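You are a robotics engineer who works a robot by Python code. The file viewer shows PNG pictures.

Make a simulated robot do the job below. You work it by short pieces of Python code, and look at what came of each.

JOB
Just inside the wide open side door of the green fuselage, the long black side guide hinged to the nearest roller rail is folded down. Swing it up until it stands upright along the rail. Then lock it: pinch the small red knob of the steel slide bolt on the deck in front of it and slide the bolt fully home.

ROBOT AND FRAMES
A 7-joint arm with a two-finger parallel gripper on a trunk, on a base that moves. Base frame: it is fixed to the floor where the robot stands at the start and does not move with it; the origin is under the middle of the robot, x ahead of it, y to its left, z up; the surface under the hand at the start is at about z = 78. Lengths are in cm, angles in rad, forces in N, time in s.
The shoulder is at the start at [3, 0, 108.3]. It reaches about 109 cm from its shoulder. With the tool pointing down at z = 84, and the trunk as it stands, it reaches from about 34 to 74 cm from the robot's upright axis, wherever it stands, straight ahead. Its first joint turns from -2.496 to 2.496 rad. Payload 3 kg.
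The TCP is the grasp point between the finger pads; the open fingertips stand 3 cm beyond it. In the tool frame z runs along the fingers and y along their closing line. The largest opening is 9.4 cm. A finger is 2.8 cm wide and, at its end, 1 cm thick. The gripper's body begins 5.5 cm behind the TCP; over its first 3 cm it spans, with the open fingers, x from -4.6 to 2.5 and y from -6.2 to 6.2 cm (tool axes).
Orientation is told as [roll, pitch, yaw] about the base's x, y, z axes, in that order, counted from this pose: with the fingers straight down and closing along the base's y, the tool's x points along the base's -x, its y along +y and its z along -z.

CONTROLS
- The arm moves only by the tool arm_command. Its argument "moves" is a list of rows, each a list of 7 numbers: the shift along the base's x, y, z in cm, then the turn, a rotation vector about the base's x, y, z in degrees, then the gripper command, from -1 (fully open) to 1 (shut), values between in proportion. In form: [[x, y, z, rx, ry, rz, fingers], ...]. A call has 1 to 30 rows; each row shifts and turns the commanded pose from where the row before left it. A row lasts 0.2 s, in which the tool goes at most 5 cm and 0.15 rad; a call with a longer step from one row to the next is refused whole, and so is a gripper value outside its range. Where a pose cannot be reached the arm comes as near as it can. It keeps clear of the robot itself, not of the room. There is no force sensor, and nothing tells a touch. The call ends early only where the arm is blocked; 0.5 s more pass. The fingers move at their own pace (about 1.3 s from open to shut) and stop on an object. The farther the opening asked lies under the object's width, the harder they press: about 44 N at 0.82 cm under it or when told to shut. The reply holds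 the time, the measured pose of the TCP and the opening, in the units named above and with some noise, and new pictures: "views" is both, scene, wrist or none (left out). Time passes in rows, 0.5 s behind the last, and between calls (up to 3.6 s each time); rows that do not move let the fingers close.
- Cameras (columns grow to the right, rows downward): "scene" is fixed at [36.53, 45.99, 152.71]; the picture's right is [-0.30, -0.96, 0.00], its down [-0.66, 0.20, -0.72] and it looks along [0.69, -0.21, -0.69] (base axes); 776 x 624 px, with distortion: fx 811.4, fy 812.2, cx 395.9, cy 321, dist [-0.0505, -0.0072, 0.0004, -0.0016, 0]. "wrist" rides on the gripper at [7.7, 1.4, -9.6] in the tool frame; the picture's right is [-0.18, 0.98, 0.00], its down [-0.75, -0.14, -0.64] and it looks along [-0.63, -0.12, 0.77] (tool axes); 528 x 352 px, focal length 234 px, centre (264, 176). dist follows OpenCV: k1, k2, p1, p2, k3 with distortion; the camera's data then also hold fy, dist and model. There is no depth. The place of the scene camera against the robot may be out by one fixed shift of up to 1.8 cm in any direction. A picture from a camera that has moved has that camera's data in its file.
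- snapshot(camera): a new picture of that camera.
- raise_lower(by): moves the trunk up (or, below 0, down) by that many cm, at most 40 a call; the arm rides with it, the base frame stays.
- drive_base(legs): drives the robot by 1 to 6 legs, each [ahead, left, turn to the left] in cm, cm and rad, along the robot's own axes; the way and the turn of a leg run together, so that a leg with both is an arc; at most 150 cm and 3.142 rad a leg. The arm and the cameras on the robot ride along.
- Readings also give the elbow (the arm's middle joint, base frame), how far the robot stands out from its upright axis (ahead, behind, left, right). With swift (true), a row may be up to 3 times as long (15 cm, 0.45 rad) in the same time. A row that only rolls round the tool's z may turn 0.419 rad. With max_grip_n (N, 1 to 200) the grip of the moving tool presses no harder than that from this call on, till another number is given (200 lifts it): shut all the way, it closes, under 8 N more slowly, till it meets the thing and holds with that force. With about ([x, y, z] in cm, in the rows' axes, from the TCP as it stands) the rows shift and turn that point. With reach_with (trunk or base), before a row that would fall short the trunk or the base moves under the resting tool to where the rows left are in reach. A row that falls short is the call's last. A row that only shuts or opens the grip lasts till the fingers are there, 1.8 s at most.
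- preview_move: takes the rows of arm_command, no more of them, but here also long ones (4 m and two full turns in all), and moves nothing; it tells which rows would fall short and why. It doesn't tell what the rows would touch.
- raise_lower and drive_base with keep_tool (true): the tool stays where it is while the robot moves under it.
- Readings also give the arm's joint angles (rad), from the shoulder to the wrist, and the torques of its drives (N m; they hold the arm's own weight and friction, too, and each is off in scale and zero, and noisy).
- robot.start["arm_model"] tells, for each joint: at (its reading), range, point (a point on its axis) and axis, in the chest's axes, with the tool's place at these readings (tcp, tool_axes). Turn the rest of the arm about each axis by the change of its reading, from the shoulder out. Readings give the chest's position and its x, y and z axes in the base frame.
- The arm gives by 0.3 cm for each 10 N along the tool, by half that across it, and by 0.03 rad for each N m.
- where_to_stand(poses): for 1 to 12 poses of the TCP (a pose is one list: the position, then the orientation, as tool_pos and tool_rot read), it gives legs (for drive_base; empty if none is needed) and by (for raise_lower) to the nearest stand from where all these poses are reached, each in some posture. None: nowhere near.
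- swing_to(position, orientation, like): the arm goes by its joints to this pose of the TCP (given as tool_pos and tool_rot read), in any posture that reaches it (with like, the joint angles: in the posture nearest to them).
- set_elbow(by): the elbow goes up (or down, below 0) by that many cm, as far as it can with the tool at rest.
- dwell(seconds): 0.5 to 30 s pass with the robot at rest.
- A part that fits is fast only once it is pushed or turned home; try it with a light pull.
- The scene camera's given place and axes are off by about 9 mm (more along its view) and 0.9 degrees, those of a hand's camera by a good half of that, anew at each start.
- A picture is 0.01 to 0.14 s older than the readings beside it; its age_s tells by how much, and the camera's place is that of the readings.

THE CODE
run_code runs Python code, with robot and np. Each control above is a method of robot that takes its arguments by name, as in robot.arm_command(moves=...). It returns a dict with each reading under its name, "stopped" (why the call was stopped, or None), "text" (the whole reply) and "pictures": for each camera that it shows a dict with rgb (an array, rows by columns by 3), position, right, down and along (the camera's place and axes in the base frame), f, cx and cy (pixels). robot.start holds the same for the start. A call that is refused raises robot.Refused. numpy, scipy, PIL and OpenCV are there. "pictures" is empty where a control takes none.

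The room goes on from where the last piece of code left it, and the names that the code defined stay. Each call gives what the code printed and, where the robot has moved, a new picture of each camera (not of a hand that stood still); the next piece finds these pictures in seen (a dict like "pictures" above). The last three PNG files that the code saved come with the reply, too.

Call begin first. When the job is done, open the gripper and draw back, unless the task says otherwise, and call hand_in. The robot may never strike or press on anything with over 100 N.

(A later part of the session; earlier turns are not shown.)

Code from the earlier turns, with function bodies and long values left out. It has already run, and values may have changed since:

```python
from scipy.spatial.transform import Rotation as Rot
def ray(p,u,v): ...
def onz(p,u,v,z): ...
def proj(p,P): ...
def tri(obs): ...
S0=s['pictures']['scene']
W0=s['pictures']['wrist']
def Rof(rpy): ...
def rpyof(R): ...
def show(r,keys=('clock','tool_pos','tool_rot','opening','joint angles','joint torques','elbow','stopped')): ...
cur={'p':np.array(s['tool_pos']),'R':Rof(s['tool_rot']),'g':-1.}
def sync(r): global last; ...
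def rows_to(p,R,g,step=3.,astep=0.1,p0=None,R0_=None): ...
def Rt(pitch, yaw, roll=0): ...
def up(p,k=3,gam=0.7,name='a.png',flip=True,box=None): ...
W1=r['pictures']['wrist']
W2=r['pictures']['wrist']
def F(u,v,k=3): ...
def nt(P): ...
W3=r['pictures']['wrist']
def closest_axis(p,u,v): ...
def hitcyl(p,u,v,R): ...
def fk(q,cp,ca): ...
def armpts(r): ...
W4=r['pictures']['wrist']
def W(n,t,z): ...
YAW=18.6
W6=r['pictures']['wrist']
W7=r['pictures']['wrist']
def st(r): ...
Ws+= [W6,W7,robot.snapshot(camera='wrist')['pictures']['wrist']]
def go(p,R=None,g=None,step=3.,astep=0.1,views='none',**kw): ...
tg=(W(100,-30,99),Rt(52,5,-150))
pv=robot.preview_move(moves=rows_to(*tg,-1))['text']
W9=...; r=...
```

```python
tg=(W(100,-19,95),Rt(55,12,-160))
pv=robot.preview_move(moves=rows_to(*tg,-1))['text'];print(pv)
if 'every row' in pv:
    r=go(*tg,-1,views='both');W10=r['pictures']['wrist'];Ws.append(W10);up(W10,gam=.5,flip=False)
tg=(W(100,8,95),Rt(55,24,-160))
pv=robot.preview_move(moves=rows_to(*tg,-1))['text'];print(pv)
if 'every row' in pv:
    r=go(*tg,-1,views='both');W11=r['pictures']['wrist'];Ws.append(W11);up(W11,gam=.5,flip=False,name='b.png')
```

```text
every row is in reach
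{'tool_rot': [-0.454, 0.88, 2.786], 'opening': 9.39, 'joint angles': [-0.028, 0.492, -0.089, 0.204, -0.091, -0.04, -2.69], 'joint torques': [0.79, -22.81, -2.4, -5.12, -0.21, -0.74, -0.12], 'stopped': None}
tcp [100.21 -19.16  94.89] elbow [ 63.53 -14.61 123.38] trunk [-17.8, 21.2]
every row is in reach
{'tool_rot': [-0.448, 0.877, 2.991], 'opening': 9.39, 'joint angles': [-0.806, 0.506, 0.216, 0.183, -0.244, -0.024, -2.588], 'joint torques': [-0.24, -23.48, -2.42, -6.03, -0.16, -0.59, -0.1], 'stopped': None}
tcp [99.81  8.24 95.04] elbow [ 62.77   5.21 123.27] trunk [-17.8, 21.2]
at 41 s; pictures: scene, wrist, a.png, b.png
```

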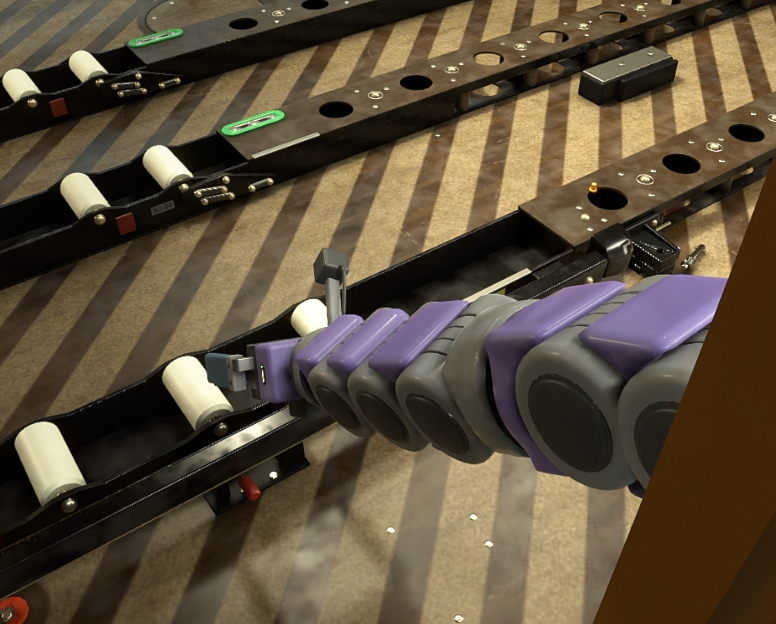

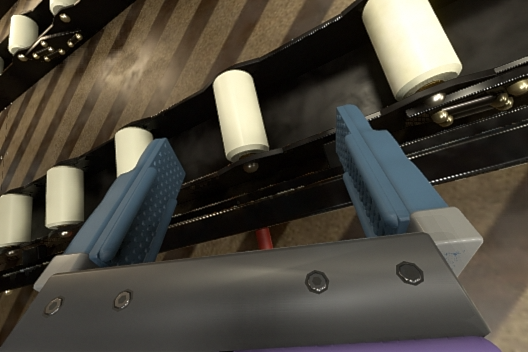

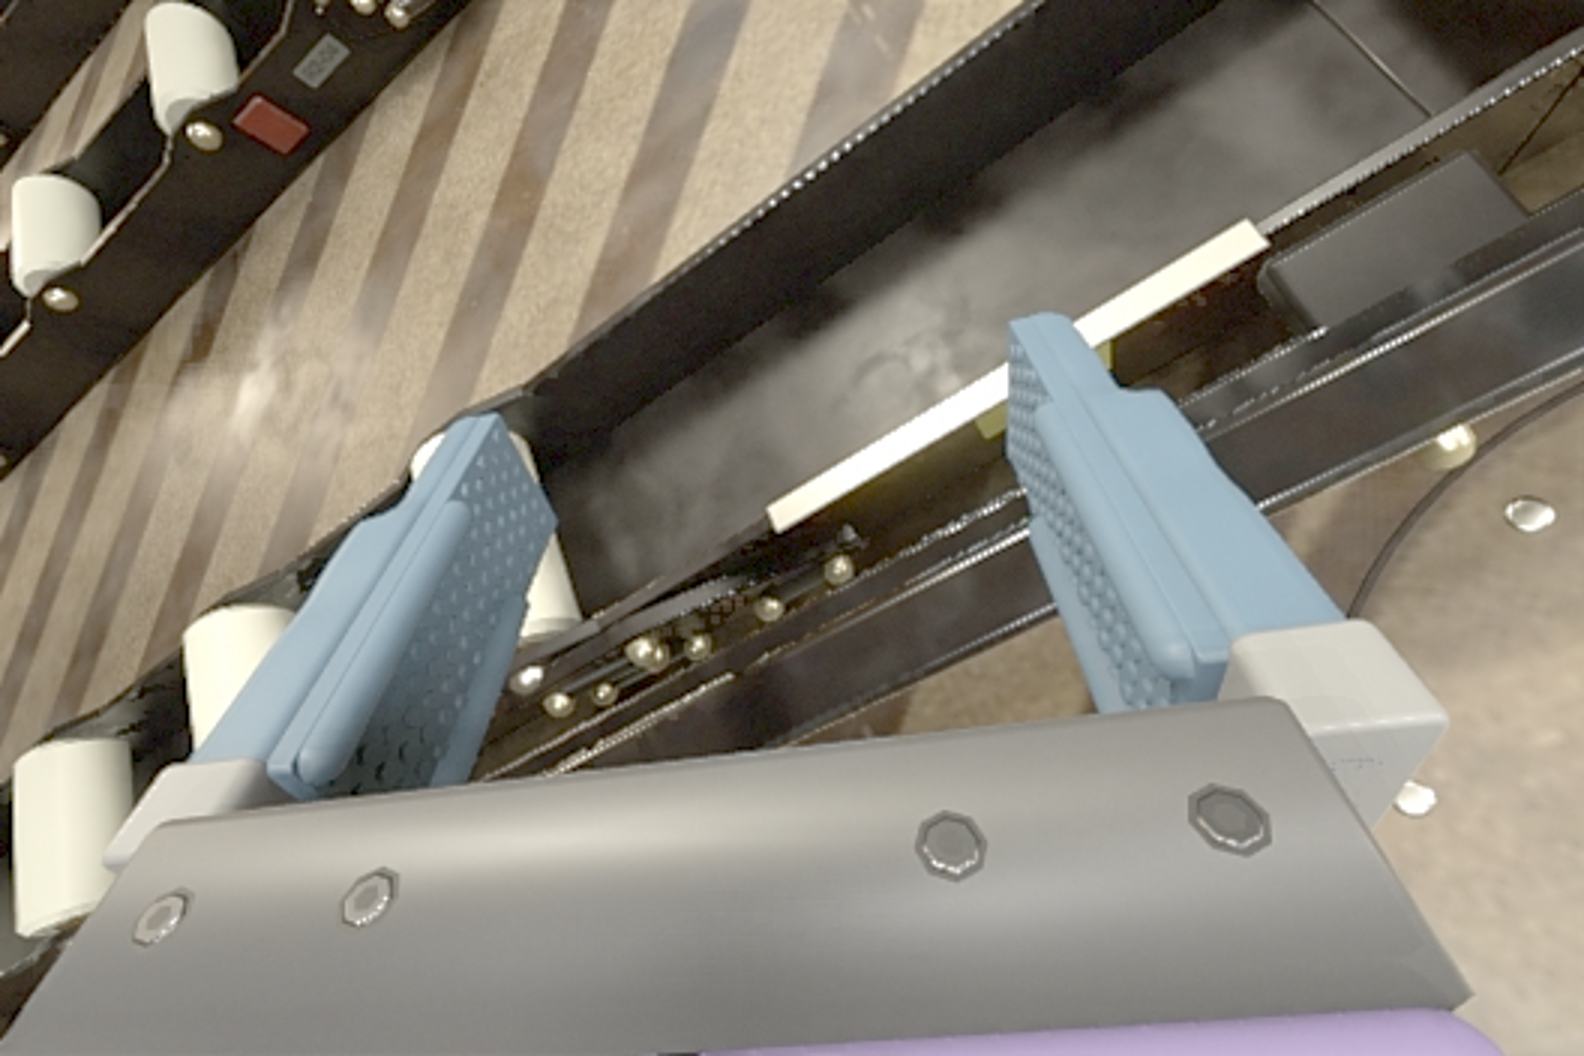

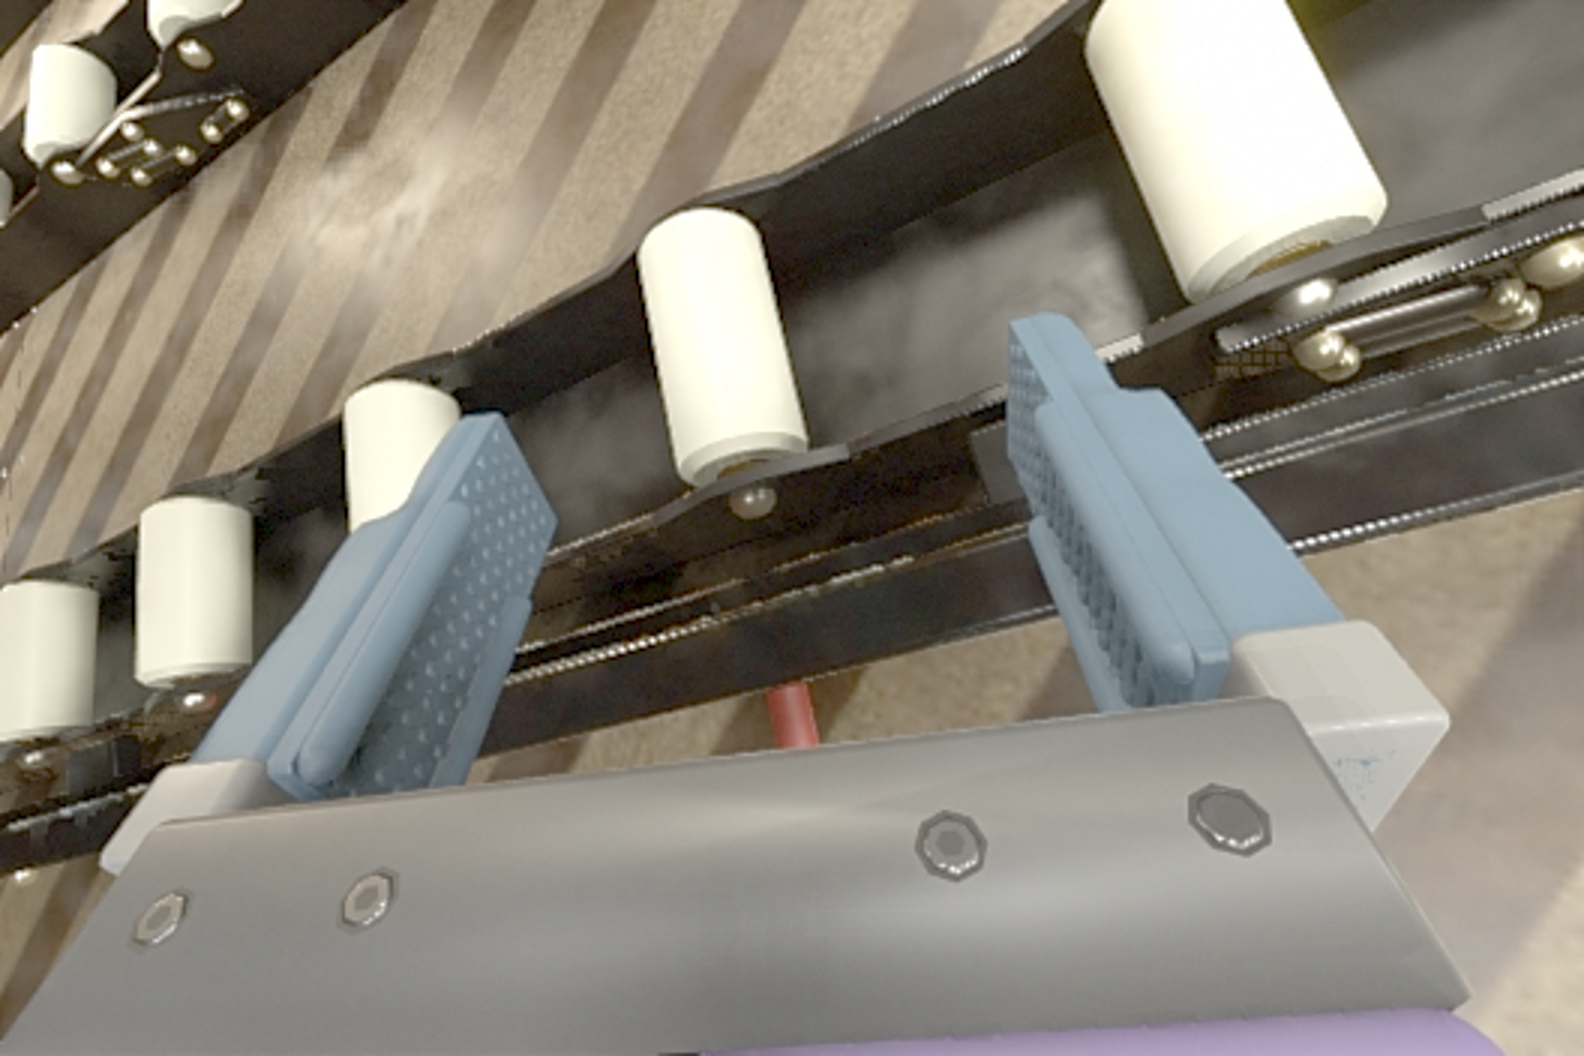

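```python
from scipy.optimize import least_squares
W5=Ws[5];W8=Ws[8]
V={'S':S0,0:W0,1:W1,2:W2,3:W3,4:W4,5:W5,6:W6,7:W7,8:W8,9:W9,10:W10,11:W11}
flipped={1,2,3,4,6,7}
def U(u,v,k=3): return (u/k-0.5,v/k-0.5)
def px(view,uv):
    if view=='S': return (uv[0]-0.5,uv[1]-0.5)
    if view in (5,8): return uv
    return F(*uv) if view in flipped else U(*uv)
OB={
'plFR':{1:(803,763),2:(1457,762),6:(864,732),7:(833,716),'S':(310,464)},
'plFL':{1:(630,795),2:(1303,610),4:(371,784),6:(557,788),7:(403,797),'S':(216.5,516)},
'prL':{1:(687,771),2:(1360,648),4:(428,763),6:(661,746)},
'prR':{1:(739,762),2:(1407,693),4:(478,754),6:(753,731),7:(684,718),'S':(273.3,475)},
'A':{0:(909,544),1:(891,888),2:(1277,852),4:(540,870),6:(1110,1005),7:(1249,1010),'S':(390.5,530),8:(385,66)},
'B':{0:(769,550),1:(1082,913),4:(684,890),'S':(473,517)},
'C':{0:(751,509),1:(1111,980),4:(667,947),'S':(489,544)},
'D':{0:(829,398),2:(1045,888),'S':(458.5,618.5)},
'rb2':{'S':(221.5,429),11:(752,499)},
'rb3':{'S':(353,361),11:(1308,295),10:(527,679),8:(219,88)},
'wsLF':{'S':(434.5,320.5),10:(778,533),9:(690,700)},
'wsRF':{'S':(531.5,272),10:(1270,242),9:(953,438)},
'wsLB':{'S':(430.5,316),10:(768,510),9:(679,682)},
'wsRB':{'S':(528,268),10:(1248,219),9:(937,423)},
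'br1':{'S':(565.5,293),1:(1325,575),4:(1027,581),10:(1452,445),5:(171,127)},
'br2':{'S':(589,281),1:(1377,566),5:(149,131)},
'g1':{6:(1296,562),7:(1378,522),10:(838,568),9:(755,699),4:(820,652),1:(1077,652)},
'g2':{6:(1229,571),7:(1296,535),10:(768,608),9:(715,740),4:(782,658),1:(1035,660)},
'h1':{'S':(584.5,383.5),4:(1044,742),1:(1386,745)},
'h2':{'S':(634,431.5),4:(1113,833),1:(1553,847)},
'top1':{'S':(584.8,217),9:(1190,22)},
'cornerB':{'S':(519,207),9:(907,72)},
'sillr1':{2:(490,798),3:(1046,700)},
'sillr2':{2:(333,959),3:(897,694)},
'jamb':{2:(625,718),3:(1197,745)},
}
del OB['A'][8]
OB['A'][8]=(418,72);OB['B'][8]=None;del OB['B'][8];del OB['A'][8]
def corr(p,x,noise=None):
    Rm=np.array([p['right'],p['down'],p['along']]).T
    q=dict(p); x=np.array(x)+(0 if noise is None else noise)
    q['position']=np.array(p['position'])+Rm@x[:3]
    R2=Rm@Rot.from_rotvec(x[3:6]).as_matrix()
    q['right'],q['down'],q['along']=R2.T
    return q
def bundle():
    global CW,CS,VC,PT
    names=list(OB);views=[v for v in V if v!='S']
    X0=np.array([tri([(V[v],*px(v,uv)) for v,uv in OB[n].items()])[0] for n in names])
    def unpack(x):
        cw=x[:6];cs=x[6:12];nz=x[12:12+6*len(views)].reshape(-1,6);X=x[12+6*len(views):].reshape(-1,3)
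        vc={v:corr(V[v],cw,nz[i]) for i,v in enumerate(views)};vc['S']=corr(S0,cs)
        return cw,cs,nz,X,vc
    def res(x):
        cw,cs,nz,X,vc=unpack(x);out=[]
        for i,n in enumerate(names):
            for v,uv in OB[n].items(): out+=list((proj(vc[v],X[i])[0]-px(v,uv))/0.6)
        return np.r_[out,cw[:3]/.5,cw[3:]/.01,cs[:3]/1.2,cs[3:]/.016,(nz/np.array([.1]*3+[.003]*3)).ravel()]
    sol=least_squares(res,np.r_[np.zeros(12+6*len(views)),X0.ravel()],loss='soft_l1',x_scale='jac')
    CW,CS,nz,X,VC=unpack(sol.x);PT=dict(zip(names,X))
    print('CW',CW[:3],np.degrees(CW[3:]),'CS',CS[:3],np.degrees(CS[3:]),'cost',sol.cost)
    for n in names: print(n,nt(PT[n]),max(np.abs(proj(VC[v],PT[n])[0]-px(v,uv)).max() for v,uv in OB[n].items()).round(1))
bundle()
```

```text
CW [ 0.56 -0.27  0.84] [-0.89  0.24  0.59] CS [1.11 0.24 0.05] [0.08 0.44 0.21] cost 19.485497143678245
plFR [98.53  6.28 78.34] 0.6
plFL [98.68 17.83 78.29] 0.6
prL [99.3  13.97 78.84] 0.2
prR [99.27 10.44 78.82] 0.5
A [86.37  3.84 78.17] 0.6
B [82.54 -4.23 78.03] 0.2
C [79.   -3.42 78.11] 0.2
D [74.54  4.3  78.09] 0.2
rb2 [104.53  13.3   83.67] 0.0
rb3 [104.19  -3.7   84.09] 0.2
wsLF [103.87 -15.55  84.24] 0.2
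wsRF [103.62 -31.48  84.34] 0.2
wsLB [104.77 -15.6   84.3 ] 0.2
wsRB [104.44 -31.44  84.45] 1.0
br1 [ 96.92 -30.91  85.84] 0.9
br2 [ 96.71 -34.69  85.93] 0.1
g1 [102.85 -15.85  80.36] 0.6
g2 [102.9  -12.52  80.37] 0.6
h1 [ 89.09 -27.86  77.94] 0.3
h2 [ 80.21 -27.06  77.96] 0.2
top1 [107.22 -45.01  85.25] 0.1
cornerB [114.93 -39.62  84.75] 0.0
sillr1 [46.92 14.31 78.06] 0.1
sillr2 [40.92  7.29 78.01] 0.1
jamb [54.5  17.37 79.14] 0.2
at 41 s; pictures: none, as the robot has not moved
```

```python
YAW=17.7;yaw=np.radians(YAW)
nn=np.array([np.cos(yaw),np.sin(yaw),0]);tt=np.array([-np.sin(yaw),np.cos(yaw),0])
for n in ('plFR','plFL','rb2','rb3','wsLF','wsRF','br1','br2','jamb'): print(n,nt(PT[n]))
def edge(obs):
    A=[];b=[]
    for v,uv in obs:
        o,d=ray(VC[v],*px(v,uv));o=nt(o)[[0,2]];d=nt(d)[[0,2]];d/=np.linalg.norm(d)
        m=np.array([-d[1],d[0]]);A.append(m);b.append(m@o)
    A=np.array(A);b=np.array(b);x=np.linalg.lstsq(A,b,rcond=None)[0];return x,A@x-b
print('FT',edge([(7,(800,382)),(6,(800,505)),(11,(900,655)),('S',(250,450))]))
print('BT',edge([(6,(800,480)),(11,(900,565)),(10,(1350,362)),('S',(250,426.4))]))
print('FB',edge([(7,(900,510)),(6,(800,618)),('S',(250,468))]))
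print('railbottom',edge([(7,(1000,632)),(6,(1300,580))]))
def T3(obs):
    X,e=tri([(VC[v],*px(v,uv)) for v,uv in obs]);return nt(X),np.abs(e).max()
print('knob end',T3([(6,(628,708)),('S',(255,495)),(2,(1323,611)),(1,(672,753)),(4,(390,745))]))
print('knob base',T3([(6,(636,668)),('S',(244.5,481)),(2,(1374,606))]))
print('tab BR',T3([(6,(881,631)),(7,(861,616))]))
print('post R top',T3([(6,(850,617)),(7,(806,540))]))
print('post R bottom',T3([(6,(859,712)),(7,(827,695))]))
print('arm corner L',T3([(10,(1270,268)),(9,(957,456)),('S',(533.5,273.5))]))
print('arm corner R',T3([(10,(1472,152)),('S',(560,261))]))
for v in (7,6,10,11): print(v,nt(VC[v]['position']))
up(S0,k=8,gam=.45,flip=False,box=(510,210,700,320))
up(W5,k=7,gam=.4,box=(20,90,240,200),name='b.png')
up(W8,k=6,gam=.45,box=(170,40,350,260),name='c.png')
```

```text
plFR [98.42  7.83 78.34]
plFL [98.38 19.38 78.29]
rb2 [104.31  14.94  83.67]
rb3 [104.24  -2.06  84.09]
wsLF [104.11 -13.91  84.24]
wsRF [104.1  -29.85  84.34]
br1 [ 97.39 -29.38  85.84]
br2 [ 97.24 -33.17  85.93]
jamb [54.22 18.23 79.14]
FT (array([97.45, 87.53]), array([ 0.05, -0.21, -0.17,  0.28]))
BT (array([99.59, 88.06]), array([-0.09, -0.14,  0.02,  0.18]))
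FB (array([97.86, 83.7 ]), array([-0.07,  0.1 , -0.04]))
railbottom (array([105.86,  78.03]), array([-0., -0.]))
knob end (array([95.27, 15.8 , 82.6 ]), np.float64(1.3214993932956531))
knob base (array([97.86, 15.69, 82.59]), np.float64(2.590626456922564))
tab BR (array([103.55,   5.69,  80.01]), np.float64(0.02490573776015026))
post R top (array([97.85,  7.99, 83.34]), np.float64(0.7204899758996248))
post R bottom (array([99.32,  7.81, 78.68]), np.float64(0.045466665464431344))
arm corner L (array([103.42, -29.5 ,  84.62]), np.float64(1.4283284374496077))
arm corner R (array([103.28, -34.05,  84.74]), np.float64(1.2238053705771677))
7 [79.24 10.19 84.57]
6 [74.94 12.14 93.05]
10 [ 96.31 -21.33 104.92]
11 [ 96.62   5.16 105.13]
at 41 s; pictures: a.png, b.png, c.png
```

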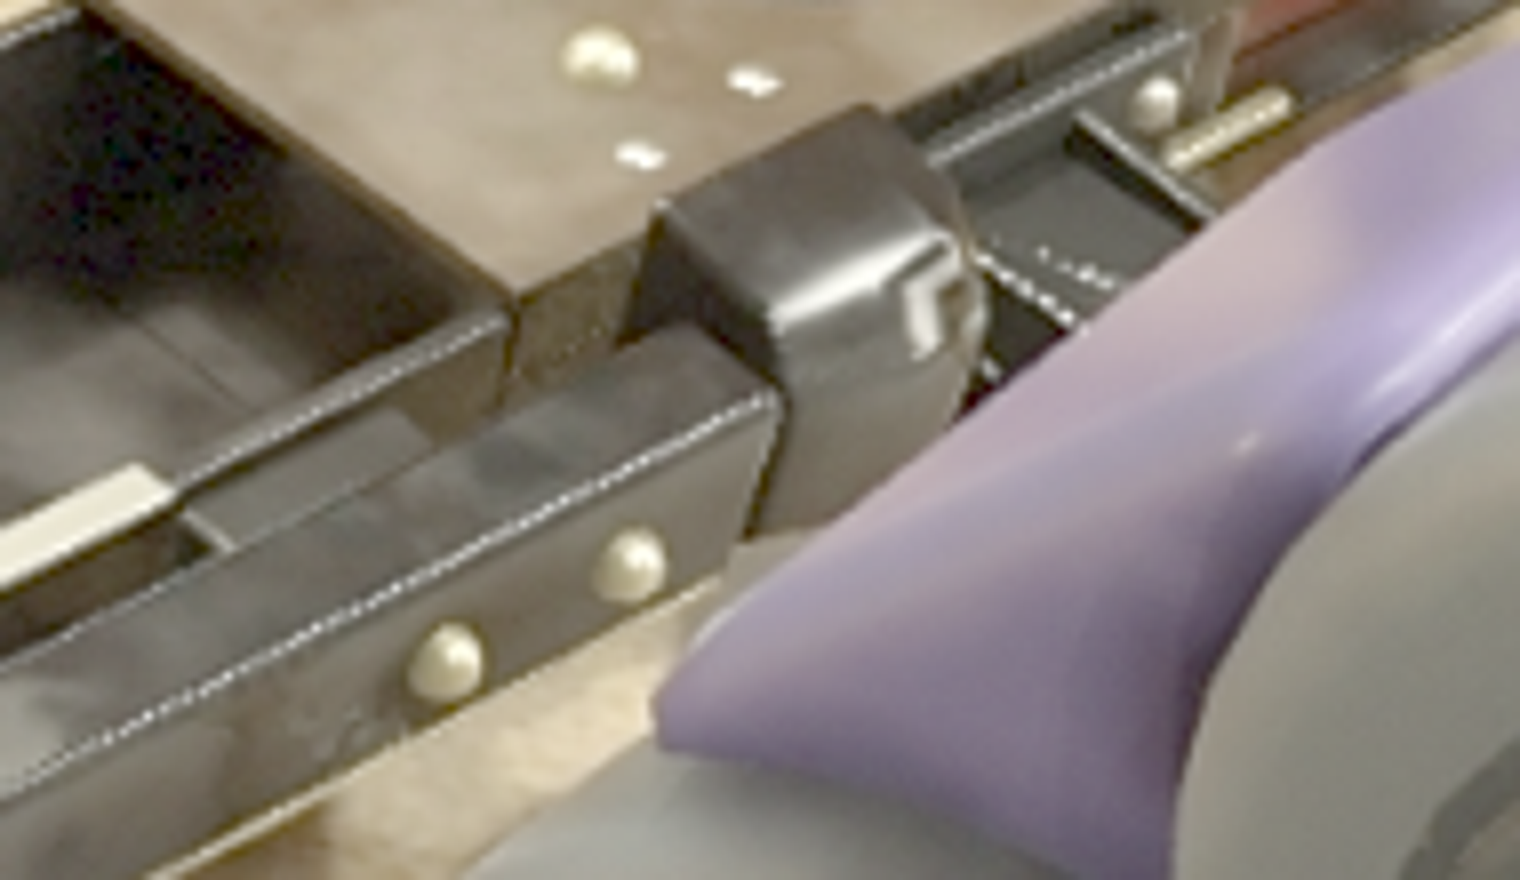

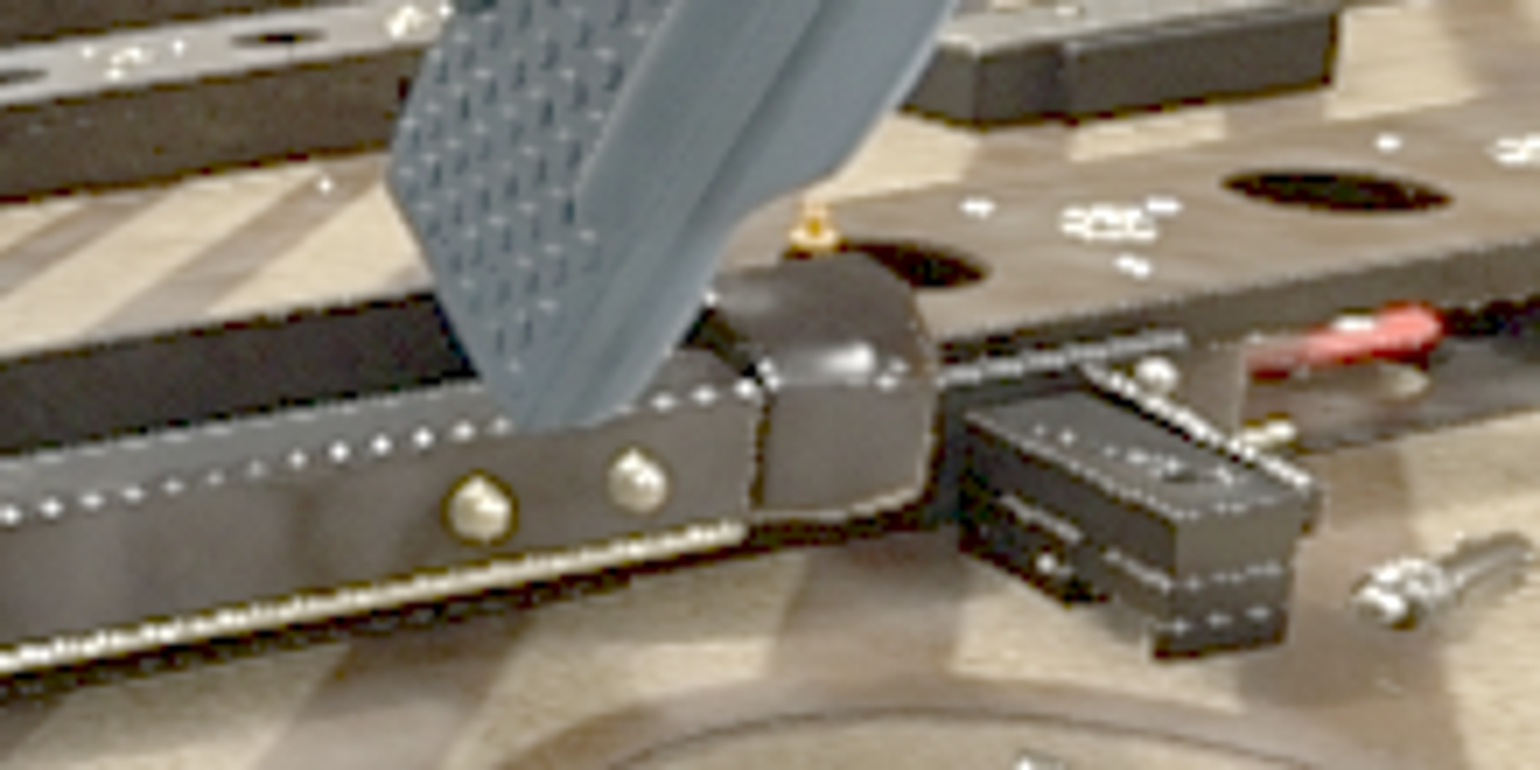

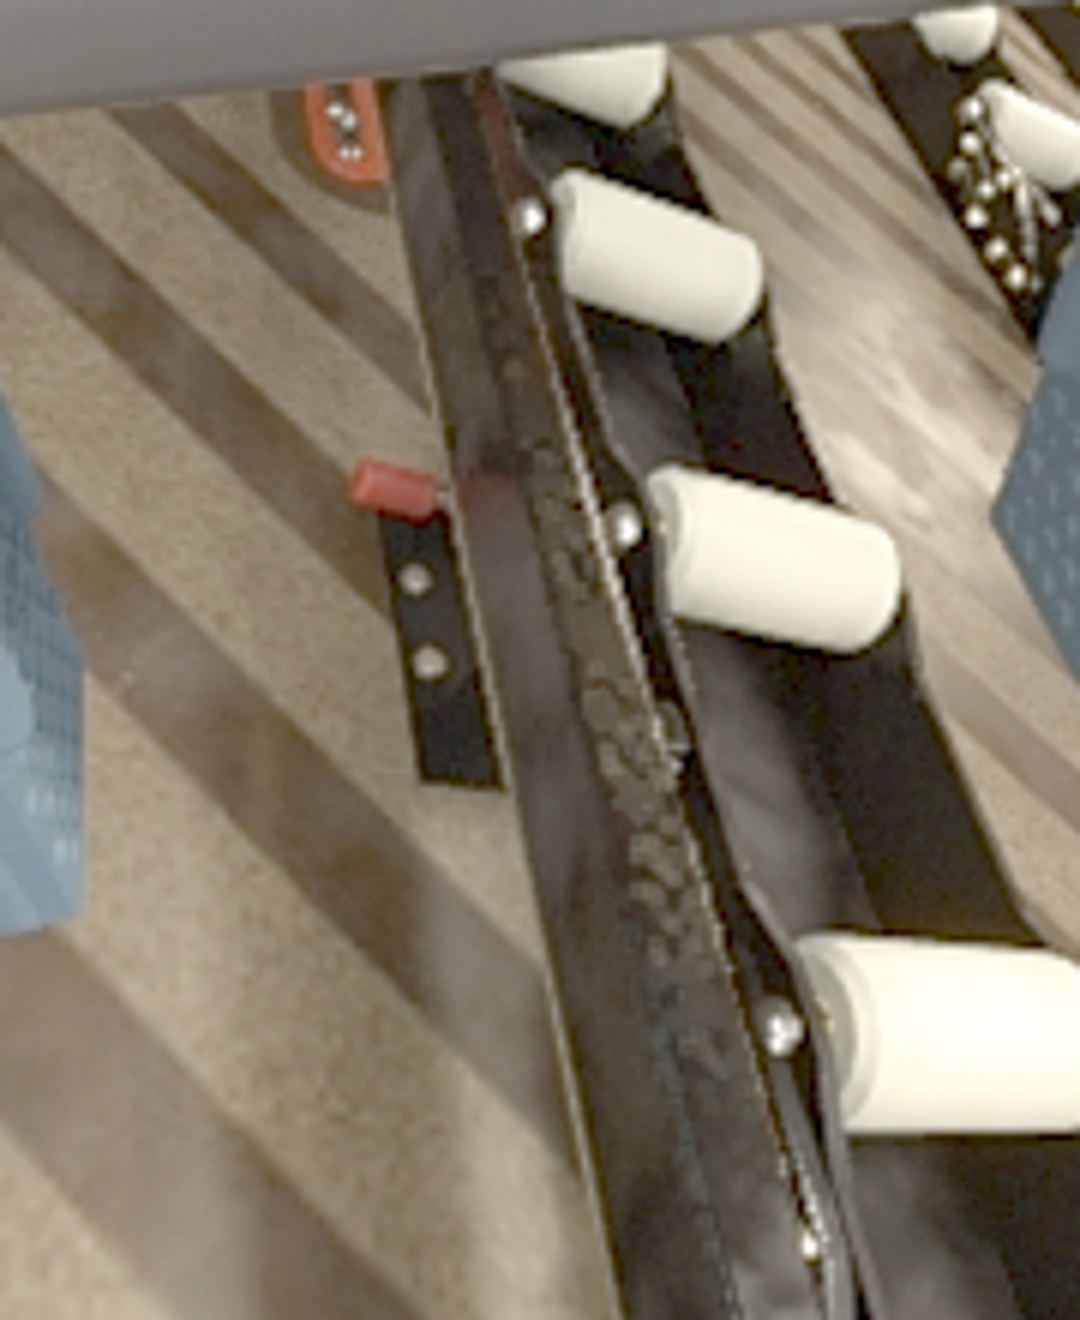

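```python
r=robot.dwell(seconds=0.5);sync(r)
Wn=robot.snapshot(camera='wrist')['pictures']['wrist']
for cam in (Wn,corr(Wn,CW)):
    print(cur['R'].T@(cam['position']-cur['p']))
    for P in ([1.4,4.7,3],[-1.4,4.7,3],[1.4,-4.7,3],[-1.4,-4.7,3],[2.5,6.2,-5.5],[2.5,-6.2,-5.5]):
        print(P,(proj(cam,cur['p']+cur['R']@np.array(P))[0]+.5)*3)
def tcp_for_tip(n,z,p,t=-8,w=9.4):
    a=np.radians(p);return W(n-3*np.sin(a)+w/2*np.cos(a),t,z+3*np.cos(a)+w/2*np.sin(a))
def path_rows(wps,g,**kw):
    rows=[];p0,Ra=cur['p'],cur['R']
    for P,R in wps:
        rows+=rows_to(P,R,g,p0=p0,R0_=Ra,**kw);p0,Ra=np.array(P),R
    return rows
for p in (55,60,65,70):
    R=Rt(p,YAW,-90)
    wps=[(W(90,-8,98),R),(tcp_for_tip(94,83,p),R),(tcp_for_tip(99,83,p),R),(tcp_for_tip(100,87.5,p),R),(tcp_for_tip(104.5,89,p),R)]
    print(p,robot.preview_move(moves=path_rows(wps,-1,step=5,astep=.15))['text'])
```

```text
[ 7.64  1.45 -9.56]
[1.4, 4.7, 3] [1025.92  325.08]
[-1.4, 4.7, 3] [1022.52  448.12]
[1.4, -4.7, 3] [554.83 405.37]
[-1.4, -4.7, 3] [603.59 510.91]
[2.5, 6.2, -5.5] [1474.    601.19]
[2.5, -6.2, -5.5] [161.2  752.77]
[ 7.21  1.94 -8.74]
[1.4, 4.7, 3] [1005.71  312.82]
[-1.4, 4.7, 3] [1004.81  443.72]
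[1.4, -4.7, 3] [505.33 403.32]
[-1.4, -4.7, 3] [563.94 513.9 ]
[2.5, 6.2, -5.5] [1504.35  633.14]
[2.5, -6.2, -5.5] [ 18.59 808.41]
55 every row is in reach
60 every row is in reach
65 every row is in reach
70 every row is in reach
at 41 s; pictures: scene, wrist
```

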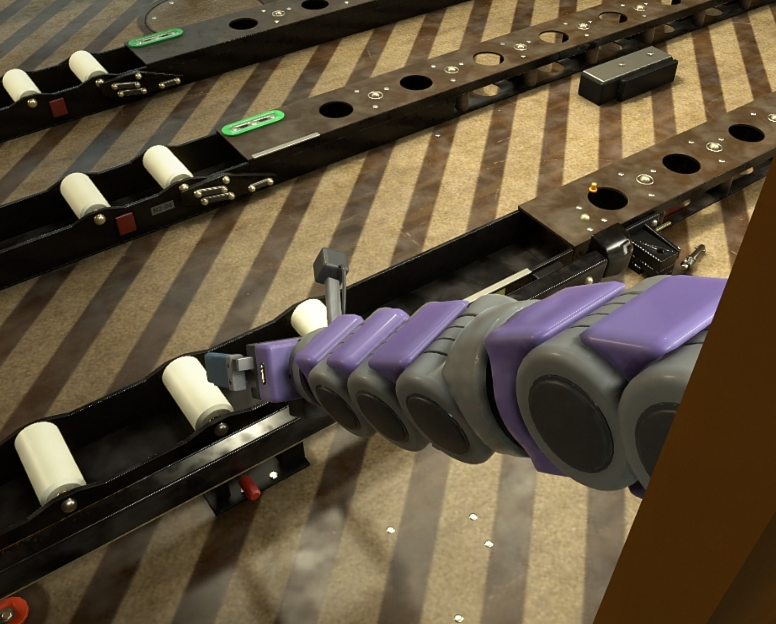

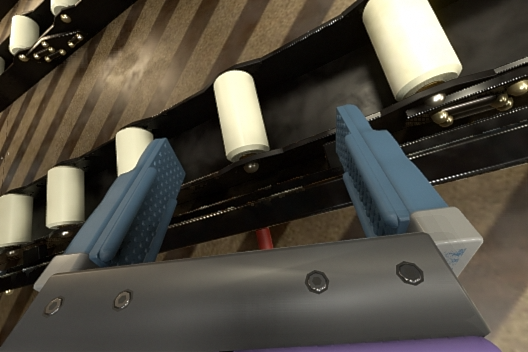

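```python
P_=65;RL=Rt(P_,YAW,-90)
r=go(W(90,-8,98),RL,-1)
r=go(tcp_for_tip(94,82.8,P_),RL,-1,step=2,views='both')
def wc(r): return corr(r['pictures']['wrist'],CW)
up(r['pictures']['wrist'],gam=.5,flip=False)
```

```text
{'tool_rot': [-1.146, 0.001, 1.881], 'opening': 9.39, 'joint angles': [-0.501, 0.387, 0.293, 0.408, -0.309, -0.269, -1.707], 'joint torques': [0.67, -20.44, -4.13, -4.14, -0.3, -0.75, -0.31], 'stopped': None}
tcp [90.19 -8.16 98.19] elbow [ 58.43 -10.12 128.46] trunk [-18.8, 20.2]
{'tool_rot': [-1.136, 0.001, 1.875], 'opening': 9.39, 'joint angles': [-0.539, 0.501, 0.236, 0.318, -0.286, -0.26, -1.491], 'joint torques': [0.69, -20.21, -1.79, -5.17, -0.12, -0.61, -0.2], 'stopped': None}
tcp [93.18 -7.79 88.16] elbow [ 61.59  -6.89 118.54] trunk [-18.2, 20.8]
at 46 s; pictures: scene, wrist, a.png
```

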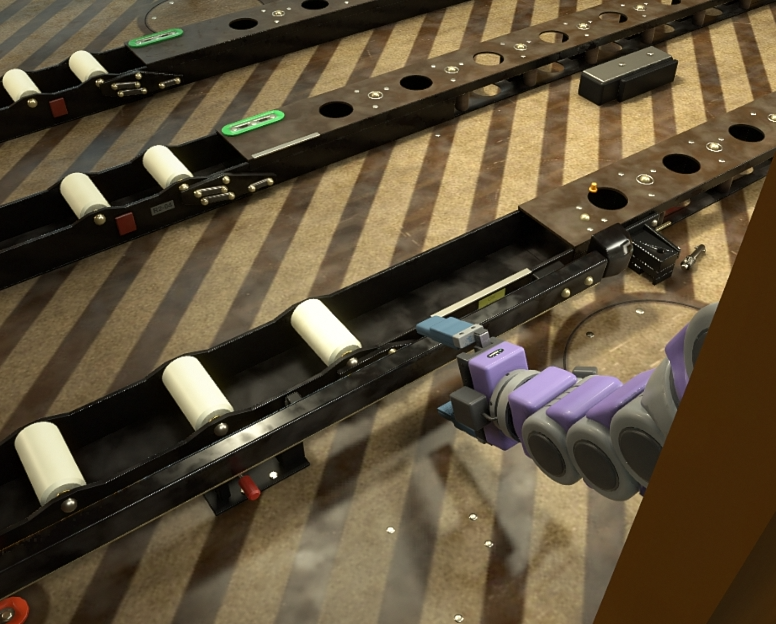

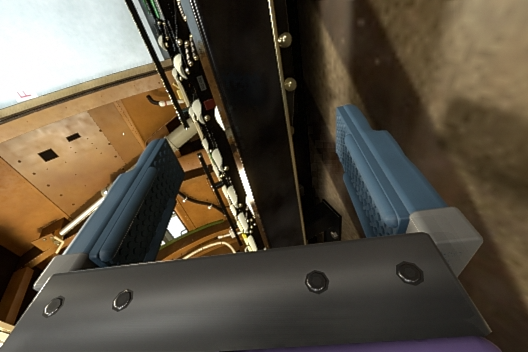

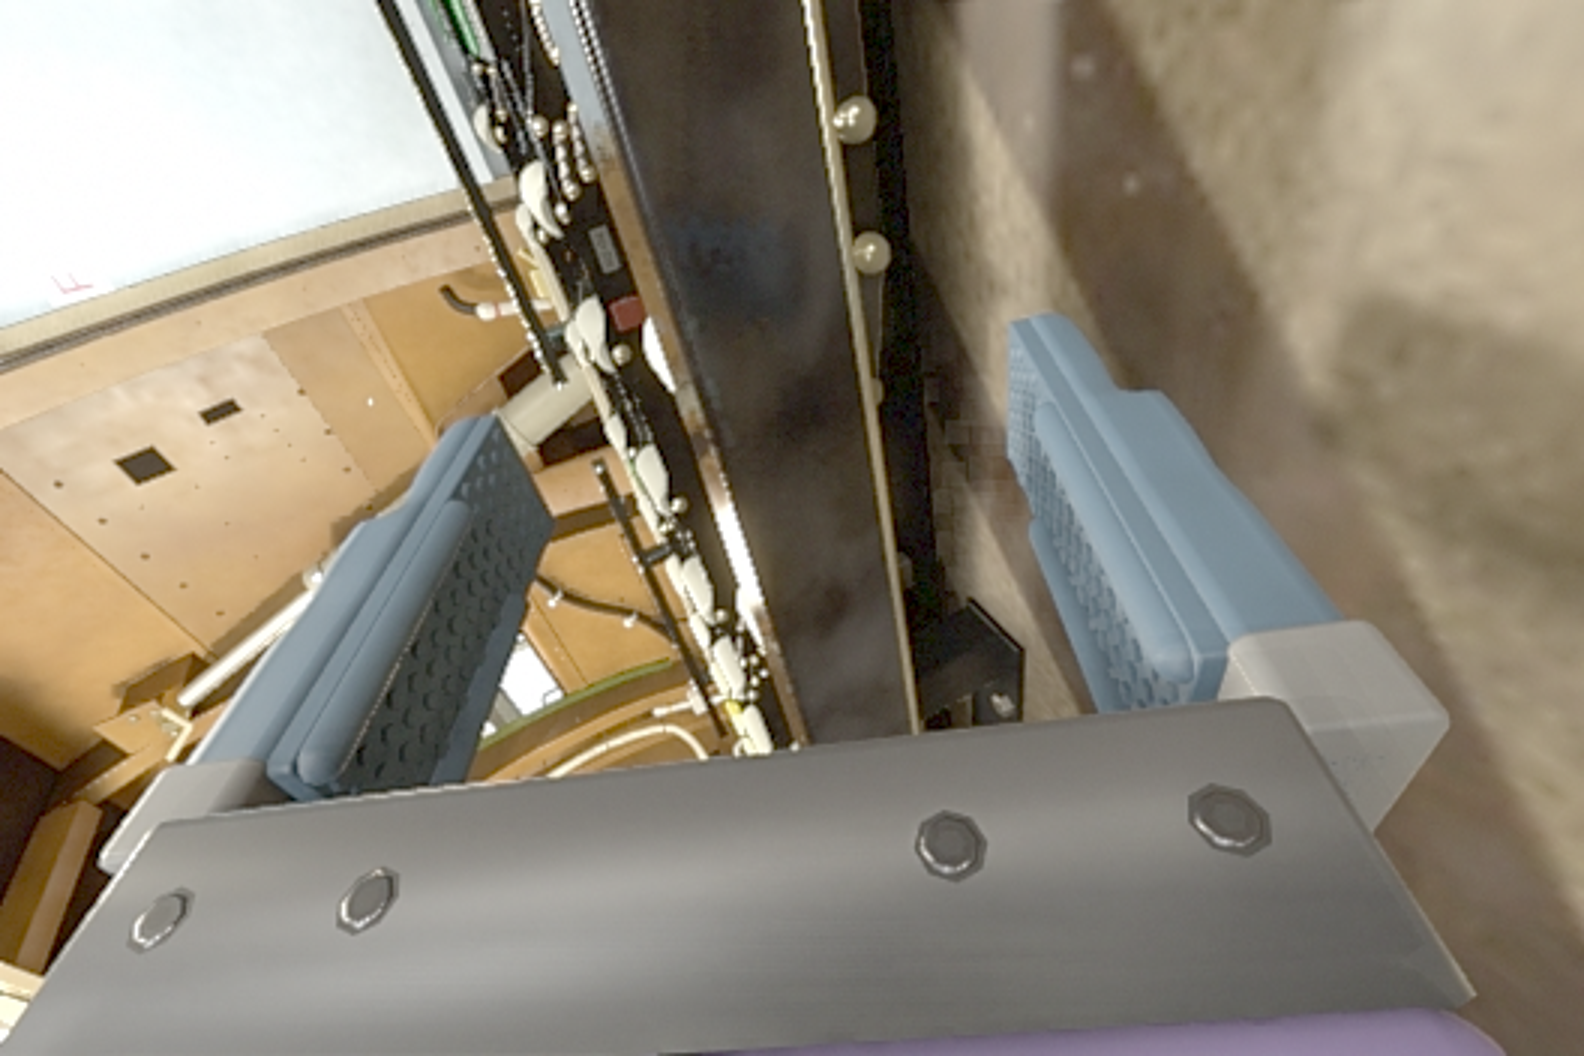

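```python
V[12]=r['pictures']['wrist'];VC[12]=wc(r)
print('FT',edge([(7,(800,382)),(6,(800,505)),(11,(900,655)),('S',(250,450)),(12,(684,350))]))
print('FB',edge([(7,(900,510)),(6,(800,618)),('S',(250,468)),(12,(863,350))]))
def avgpose(n=5):
    rs=[robot.snapshot(camera='wrist') for _ in range(n)]
    if 'tool_pos' not in rs[0]: rs=[robot.dwell(seconds=0.5) for _ in range(n)]
    return np.mean([x['tool_pos'] for x in rs],0),Rot.from_matrix([Rof(x['tool_rot']) for x in rs]).mean().as_matrix(),np.mean([x['joint torques'] for x in rs],0)
cmd={}
cmd['p'],cmd['R'],tq=avgpose();print(nt(cmd['p']),rpyof(cmd['R']),tq)
def mv(wps,g=None,step=0.5,astep=0.05,views='both',**kw):
    g=cur['g'] if g is None else g; cur['g']=g
    rows=[]
    for w in wps:
        P,R=w if isinstance(w,tuple) else (w,cmd['R'])
        rows+=rows_to(P,R,g,step,astep,p0=cmd['p'],R0_=cmd['R']);cmd['p'],cmd['R']=np.array(P),R
    for i in range(0,len(rows),30):
        a=dict(moves=rows[i:i+30],**kw)
        if views!='none' and i+30>=len(rows): a['views']=views
        r=robot.arm_command(**a)
        if r['stopped']: print('STOPPED',r['text']);break
    sync(r);show(r,('tool_rot','opening','joint angles','joint torques','stopped'));st(r)
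    print('meas-cmd',nt(cur['p']-cmd['p']),np.degrees(Rot.from_matrix(cur['R']@cmd['R'].T).as_rotvec()))
    if 'short' in r['text']: print(r['text'])
    return r
r=mv([tcp_for_tip(96,82.2,P_),tcp_for_tip(99.4,82.2,P_)],step=0.8)
up(r['pictures']['wrist'],gam=.5,flip=False)
r=mv([tcp_for_tip(99.3,84.6,P_)],step=0.3)
up(r['pictures']['wrist'],gam=.5,flip=False,name='b.png')
```

```text
FT (array([97.44, 87.59]), array([ 0.11, -0.15, -0.17,  0.31, -0.14]))
FB (array([97.86, 83.69]), array([-0.08,  0.09, -0.05,  0.03]))
[93.17 -7.81 88.17] [-1.14  0.    1.88] [  0.97 -20.89  -2.02  -4.15  -0.14  -0.79  -0.13]
{'tool_rot': [-1.131, -0.003, 1.874], 'opening': 9.39, 'joint angles': [-0.497, 0.548, 0.173, 0.225, -0.284, -0.183, -1.367], 'joint torques': [0.75, -22.07, -0.92, -5.57, 0.0, -0.66, -0.22], 'stopped': None}
tcp [98.82 -8.17 87.87] elbow [ 63.08  -5.93 115.99] trunk [-18.2, 20.8]
meas-cmd [ 0.16 -0.17  0.14] [ 0.19  0.36 -0.06]
{'tool_rot': [-1.129, 0.0, 1.874], 'opening': 9.4, 'joint angles': [-0.503, 0.525, 0.183, 0.243, -0.293, -0.185, -1.388], 'joint torques': [3.25, -61.61, 0.83, -35.18, 0.68, -12.66, -0.23], 'stopped': None}
tcp [98.63 -8.11 89.59] elbow [ 63.35  -6.22 118.06] trunk [-19.0, 20.0]
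meas-cmd [ 0.07 -0.11 -0.54] [-0.01  0.42 -0.06]
at 53 s; pictures: scene, wrist, a.png, b.png
```

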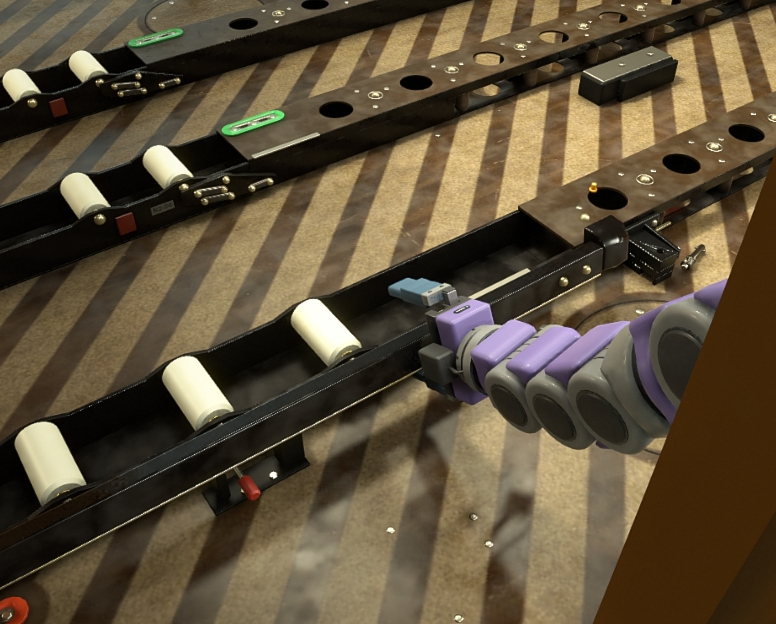

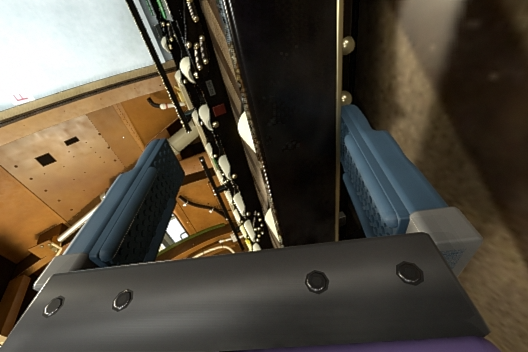

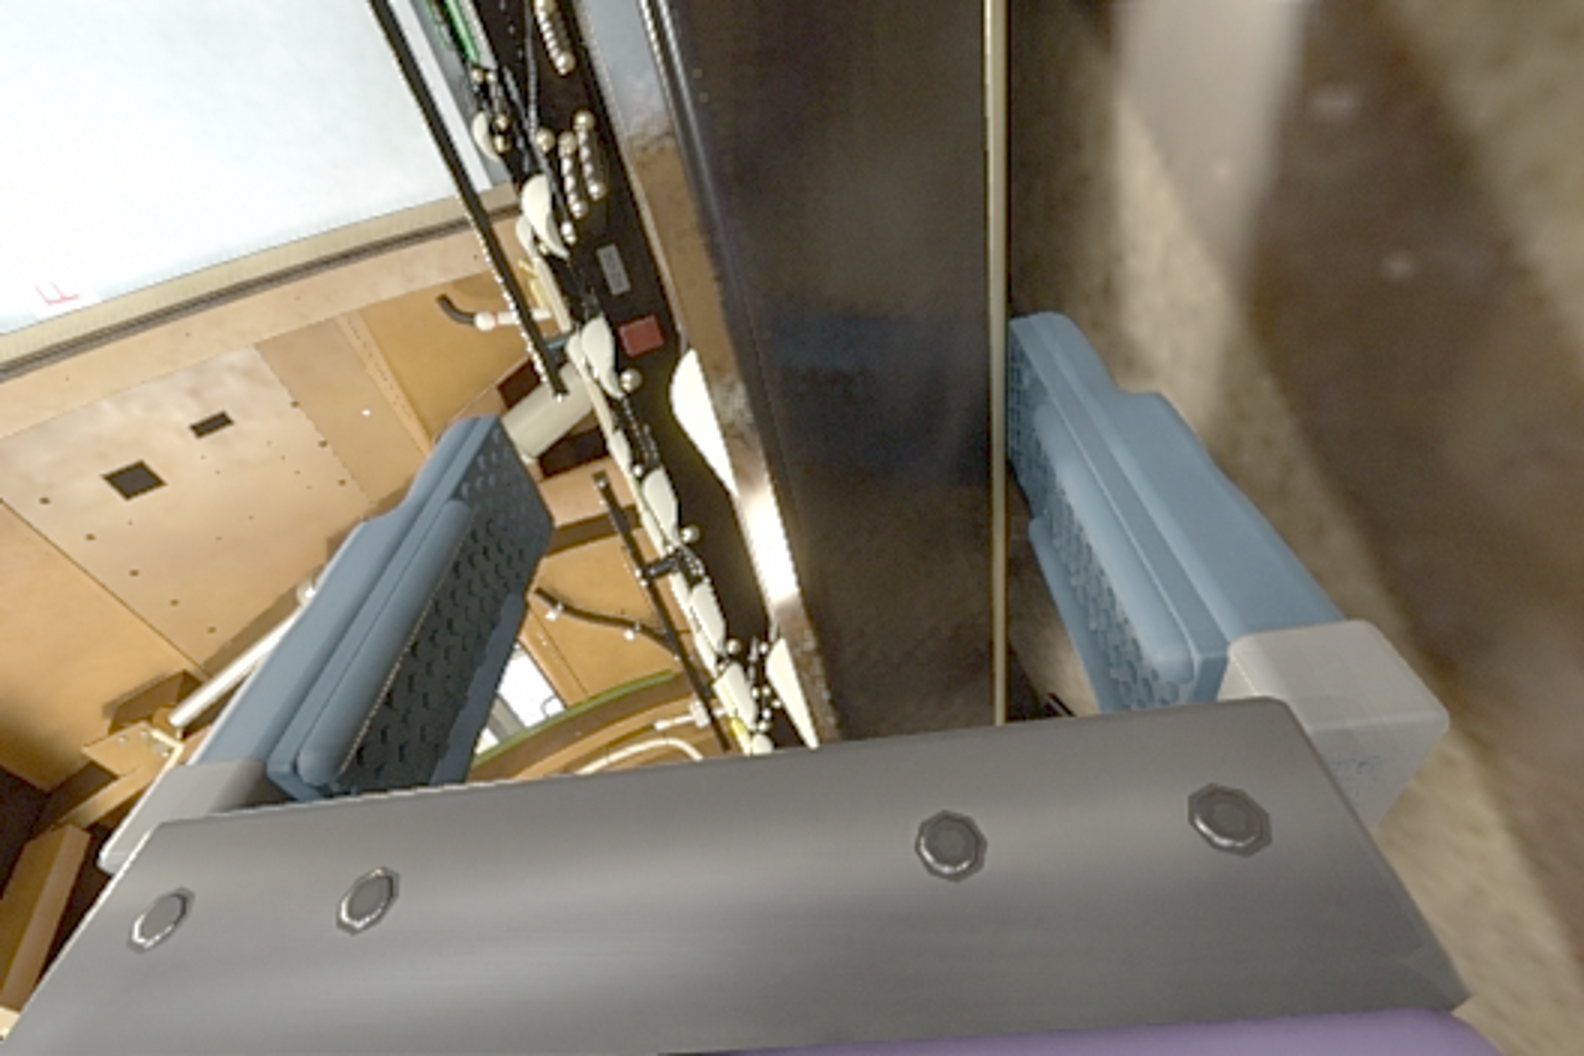

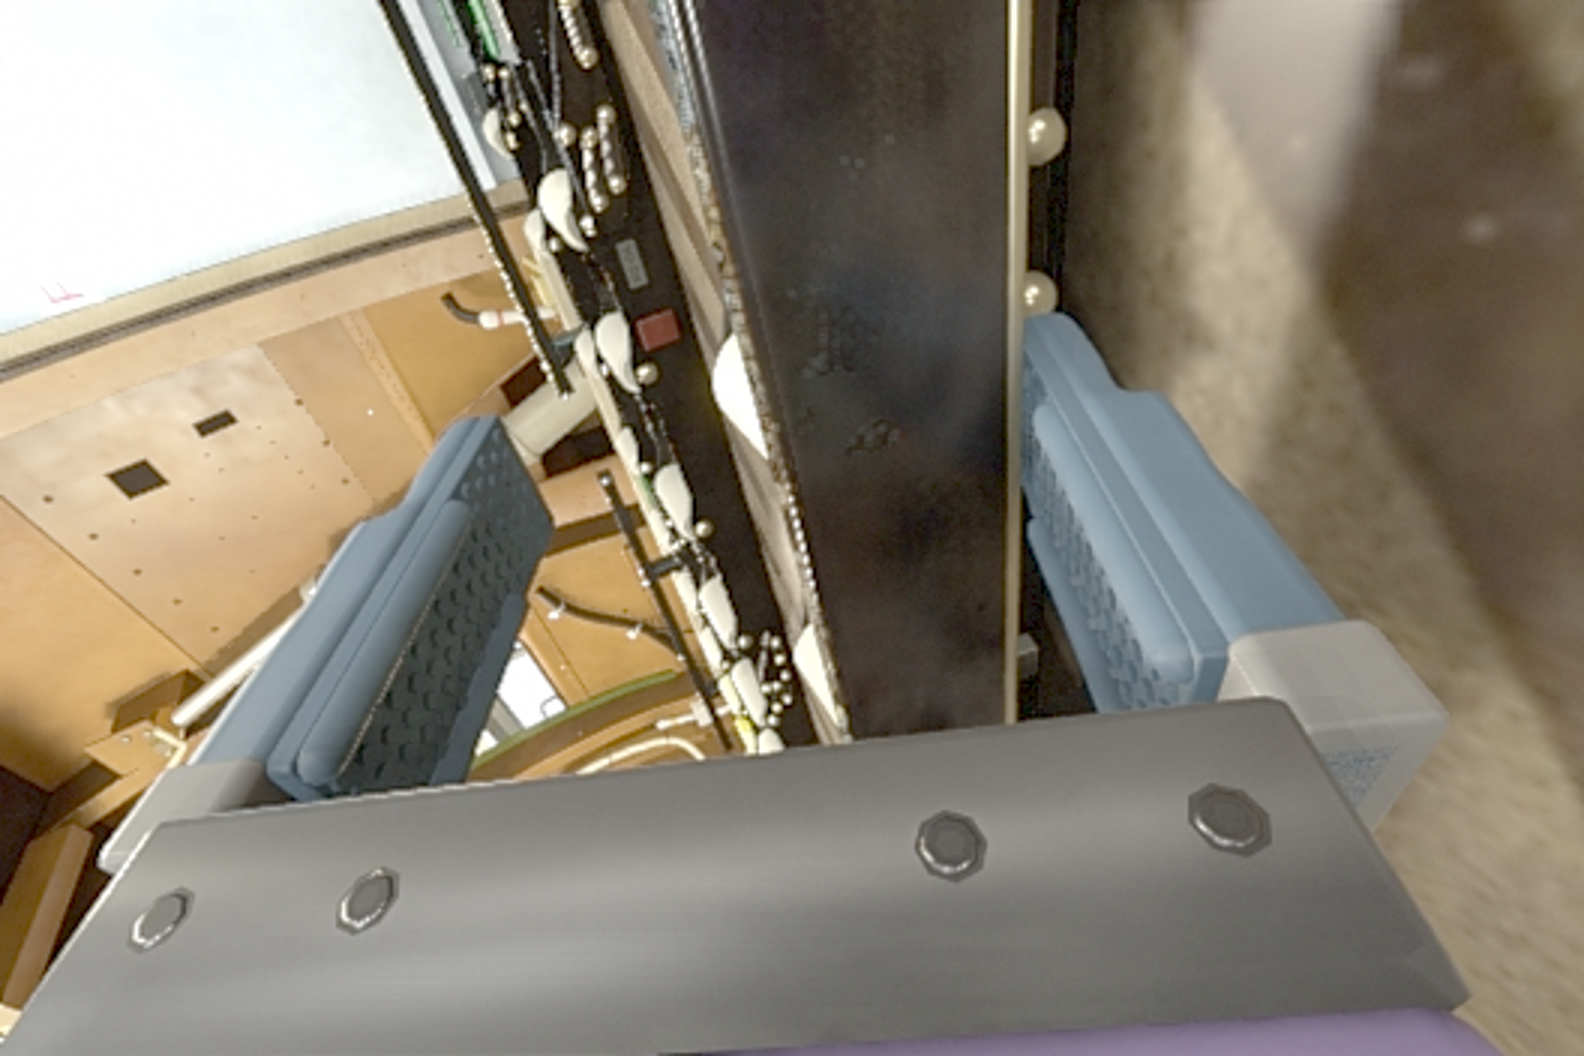

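```python
SC=VC['S']
def ont(cam,u,v,t):
    o,d=ray(cam,u,v);k=(t-o@tt)/(d@tt);return nt(o+k*d)
def blob(img,u,v,rad=5):
    a=img[int(v)-rad:int(v)+rad+1,int(u)-rad:int(u)+rad+1].astype(float).mean(2)
    w=np.clip(a-70,0,60);yy,xx=np.mgrid[-rad:rad+1,-rad:rad+1]
    return int(u)+(w*xx).sum()/w.sum(),int(v)+(w*yy).sum()/w.sum()
hist=[S0,r['pictures']['scene']]
for im_,pts in ((S0,[(565,293),(589,281)]),(hist[1],[(563,282),(586,270)])):
    for (u,v),t in zip(pts,(-29.38,-33.17)):
        b=blob(im_['rgb'],u,v);print(b,ont(SC,*b,t))
V[13]=r['pictures']['wrist'];VC[13]=wc(r)
r=mv([tcp_for_tip(99.4,85.4,P_),tcp_for_tip(99.65,86.1,P_)],step=0.3)
hist.append(r['pictures']['scene'])
up(r['pictures']['wrist'],gam=.5,flip=False,name='b.png')
up(hist[-1],k=8,gam=.5,flip=False,box=(510,190,700,320))
```

```text
(np.float64(566.9644781144781), np.float64(292.066835016835)) [ 97.22 -29.38  85.94]
(np.float64(589.8810298102981), np.float64(280.5635501355014)) [ 97.03 -33.17  86.09]
(np.float64(564.2823025107165), np.float64(280.3946723821188)) [ 97.98 -29.38  87.31]
(np.float64(587.0199916701374), np.float64(268.62126891572956)) [ 97.85 -33.17  87.48]
{'tool_rot': [-1.129, 0.0, 1.872], 'opening': 9.4, 'joint angles': [-0.503, 0.515, 0.185, 0.244, -0.298, -0.178, -1.393], 'joint torques': [1.43, -62.28, -2.05, -34.41, 0.29, -14.04, -0.11], 'stopped': None}
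tcp [99.06 -7.95 91.06] elbow [ 63.1   -6.12 119.32] trunk [-19.0, 20.0]
meas-cmd [ 0.14  0.05 -0.57] [-0.01  0.42 -0.17]
at 54 s; pictures: scene, wrist, b.png, a.png
```

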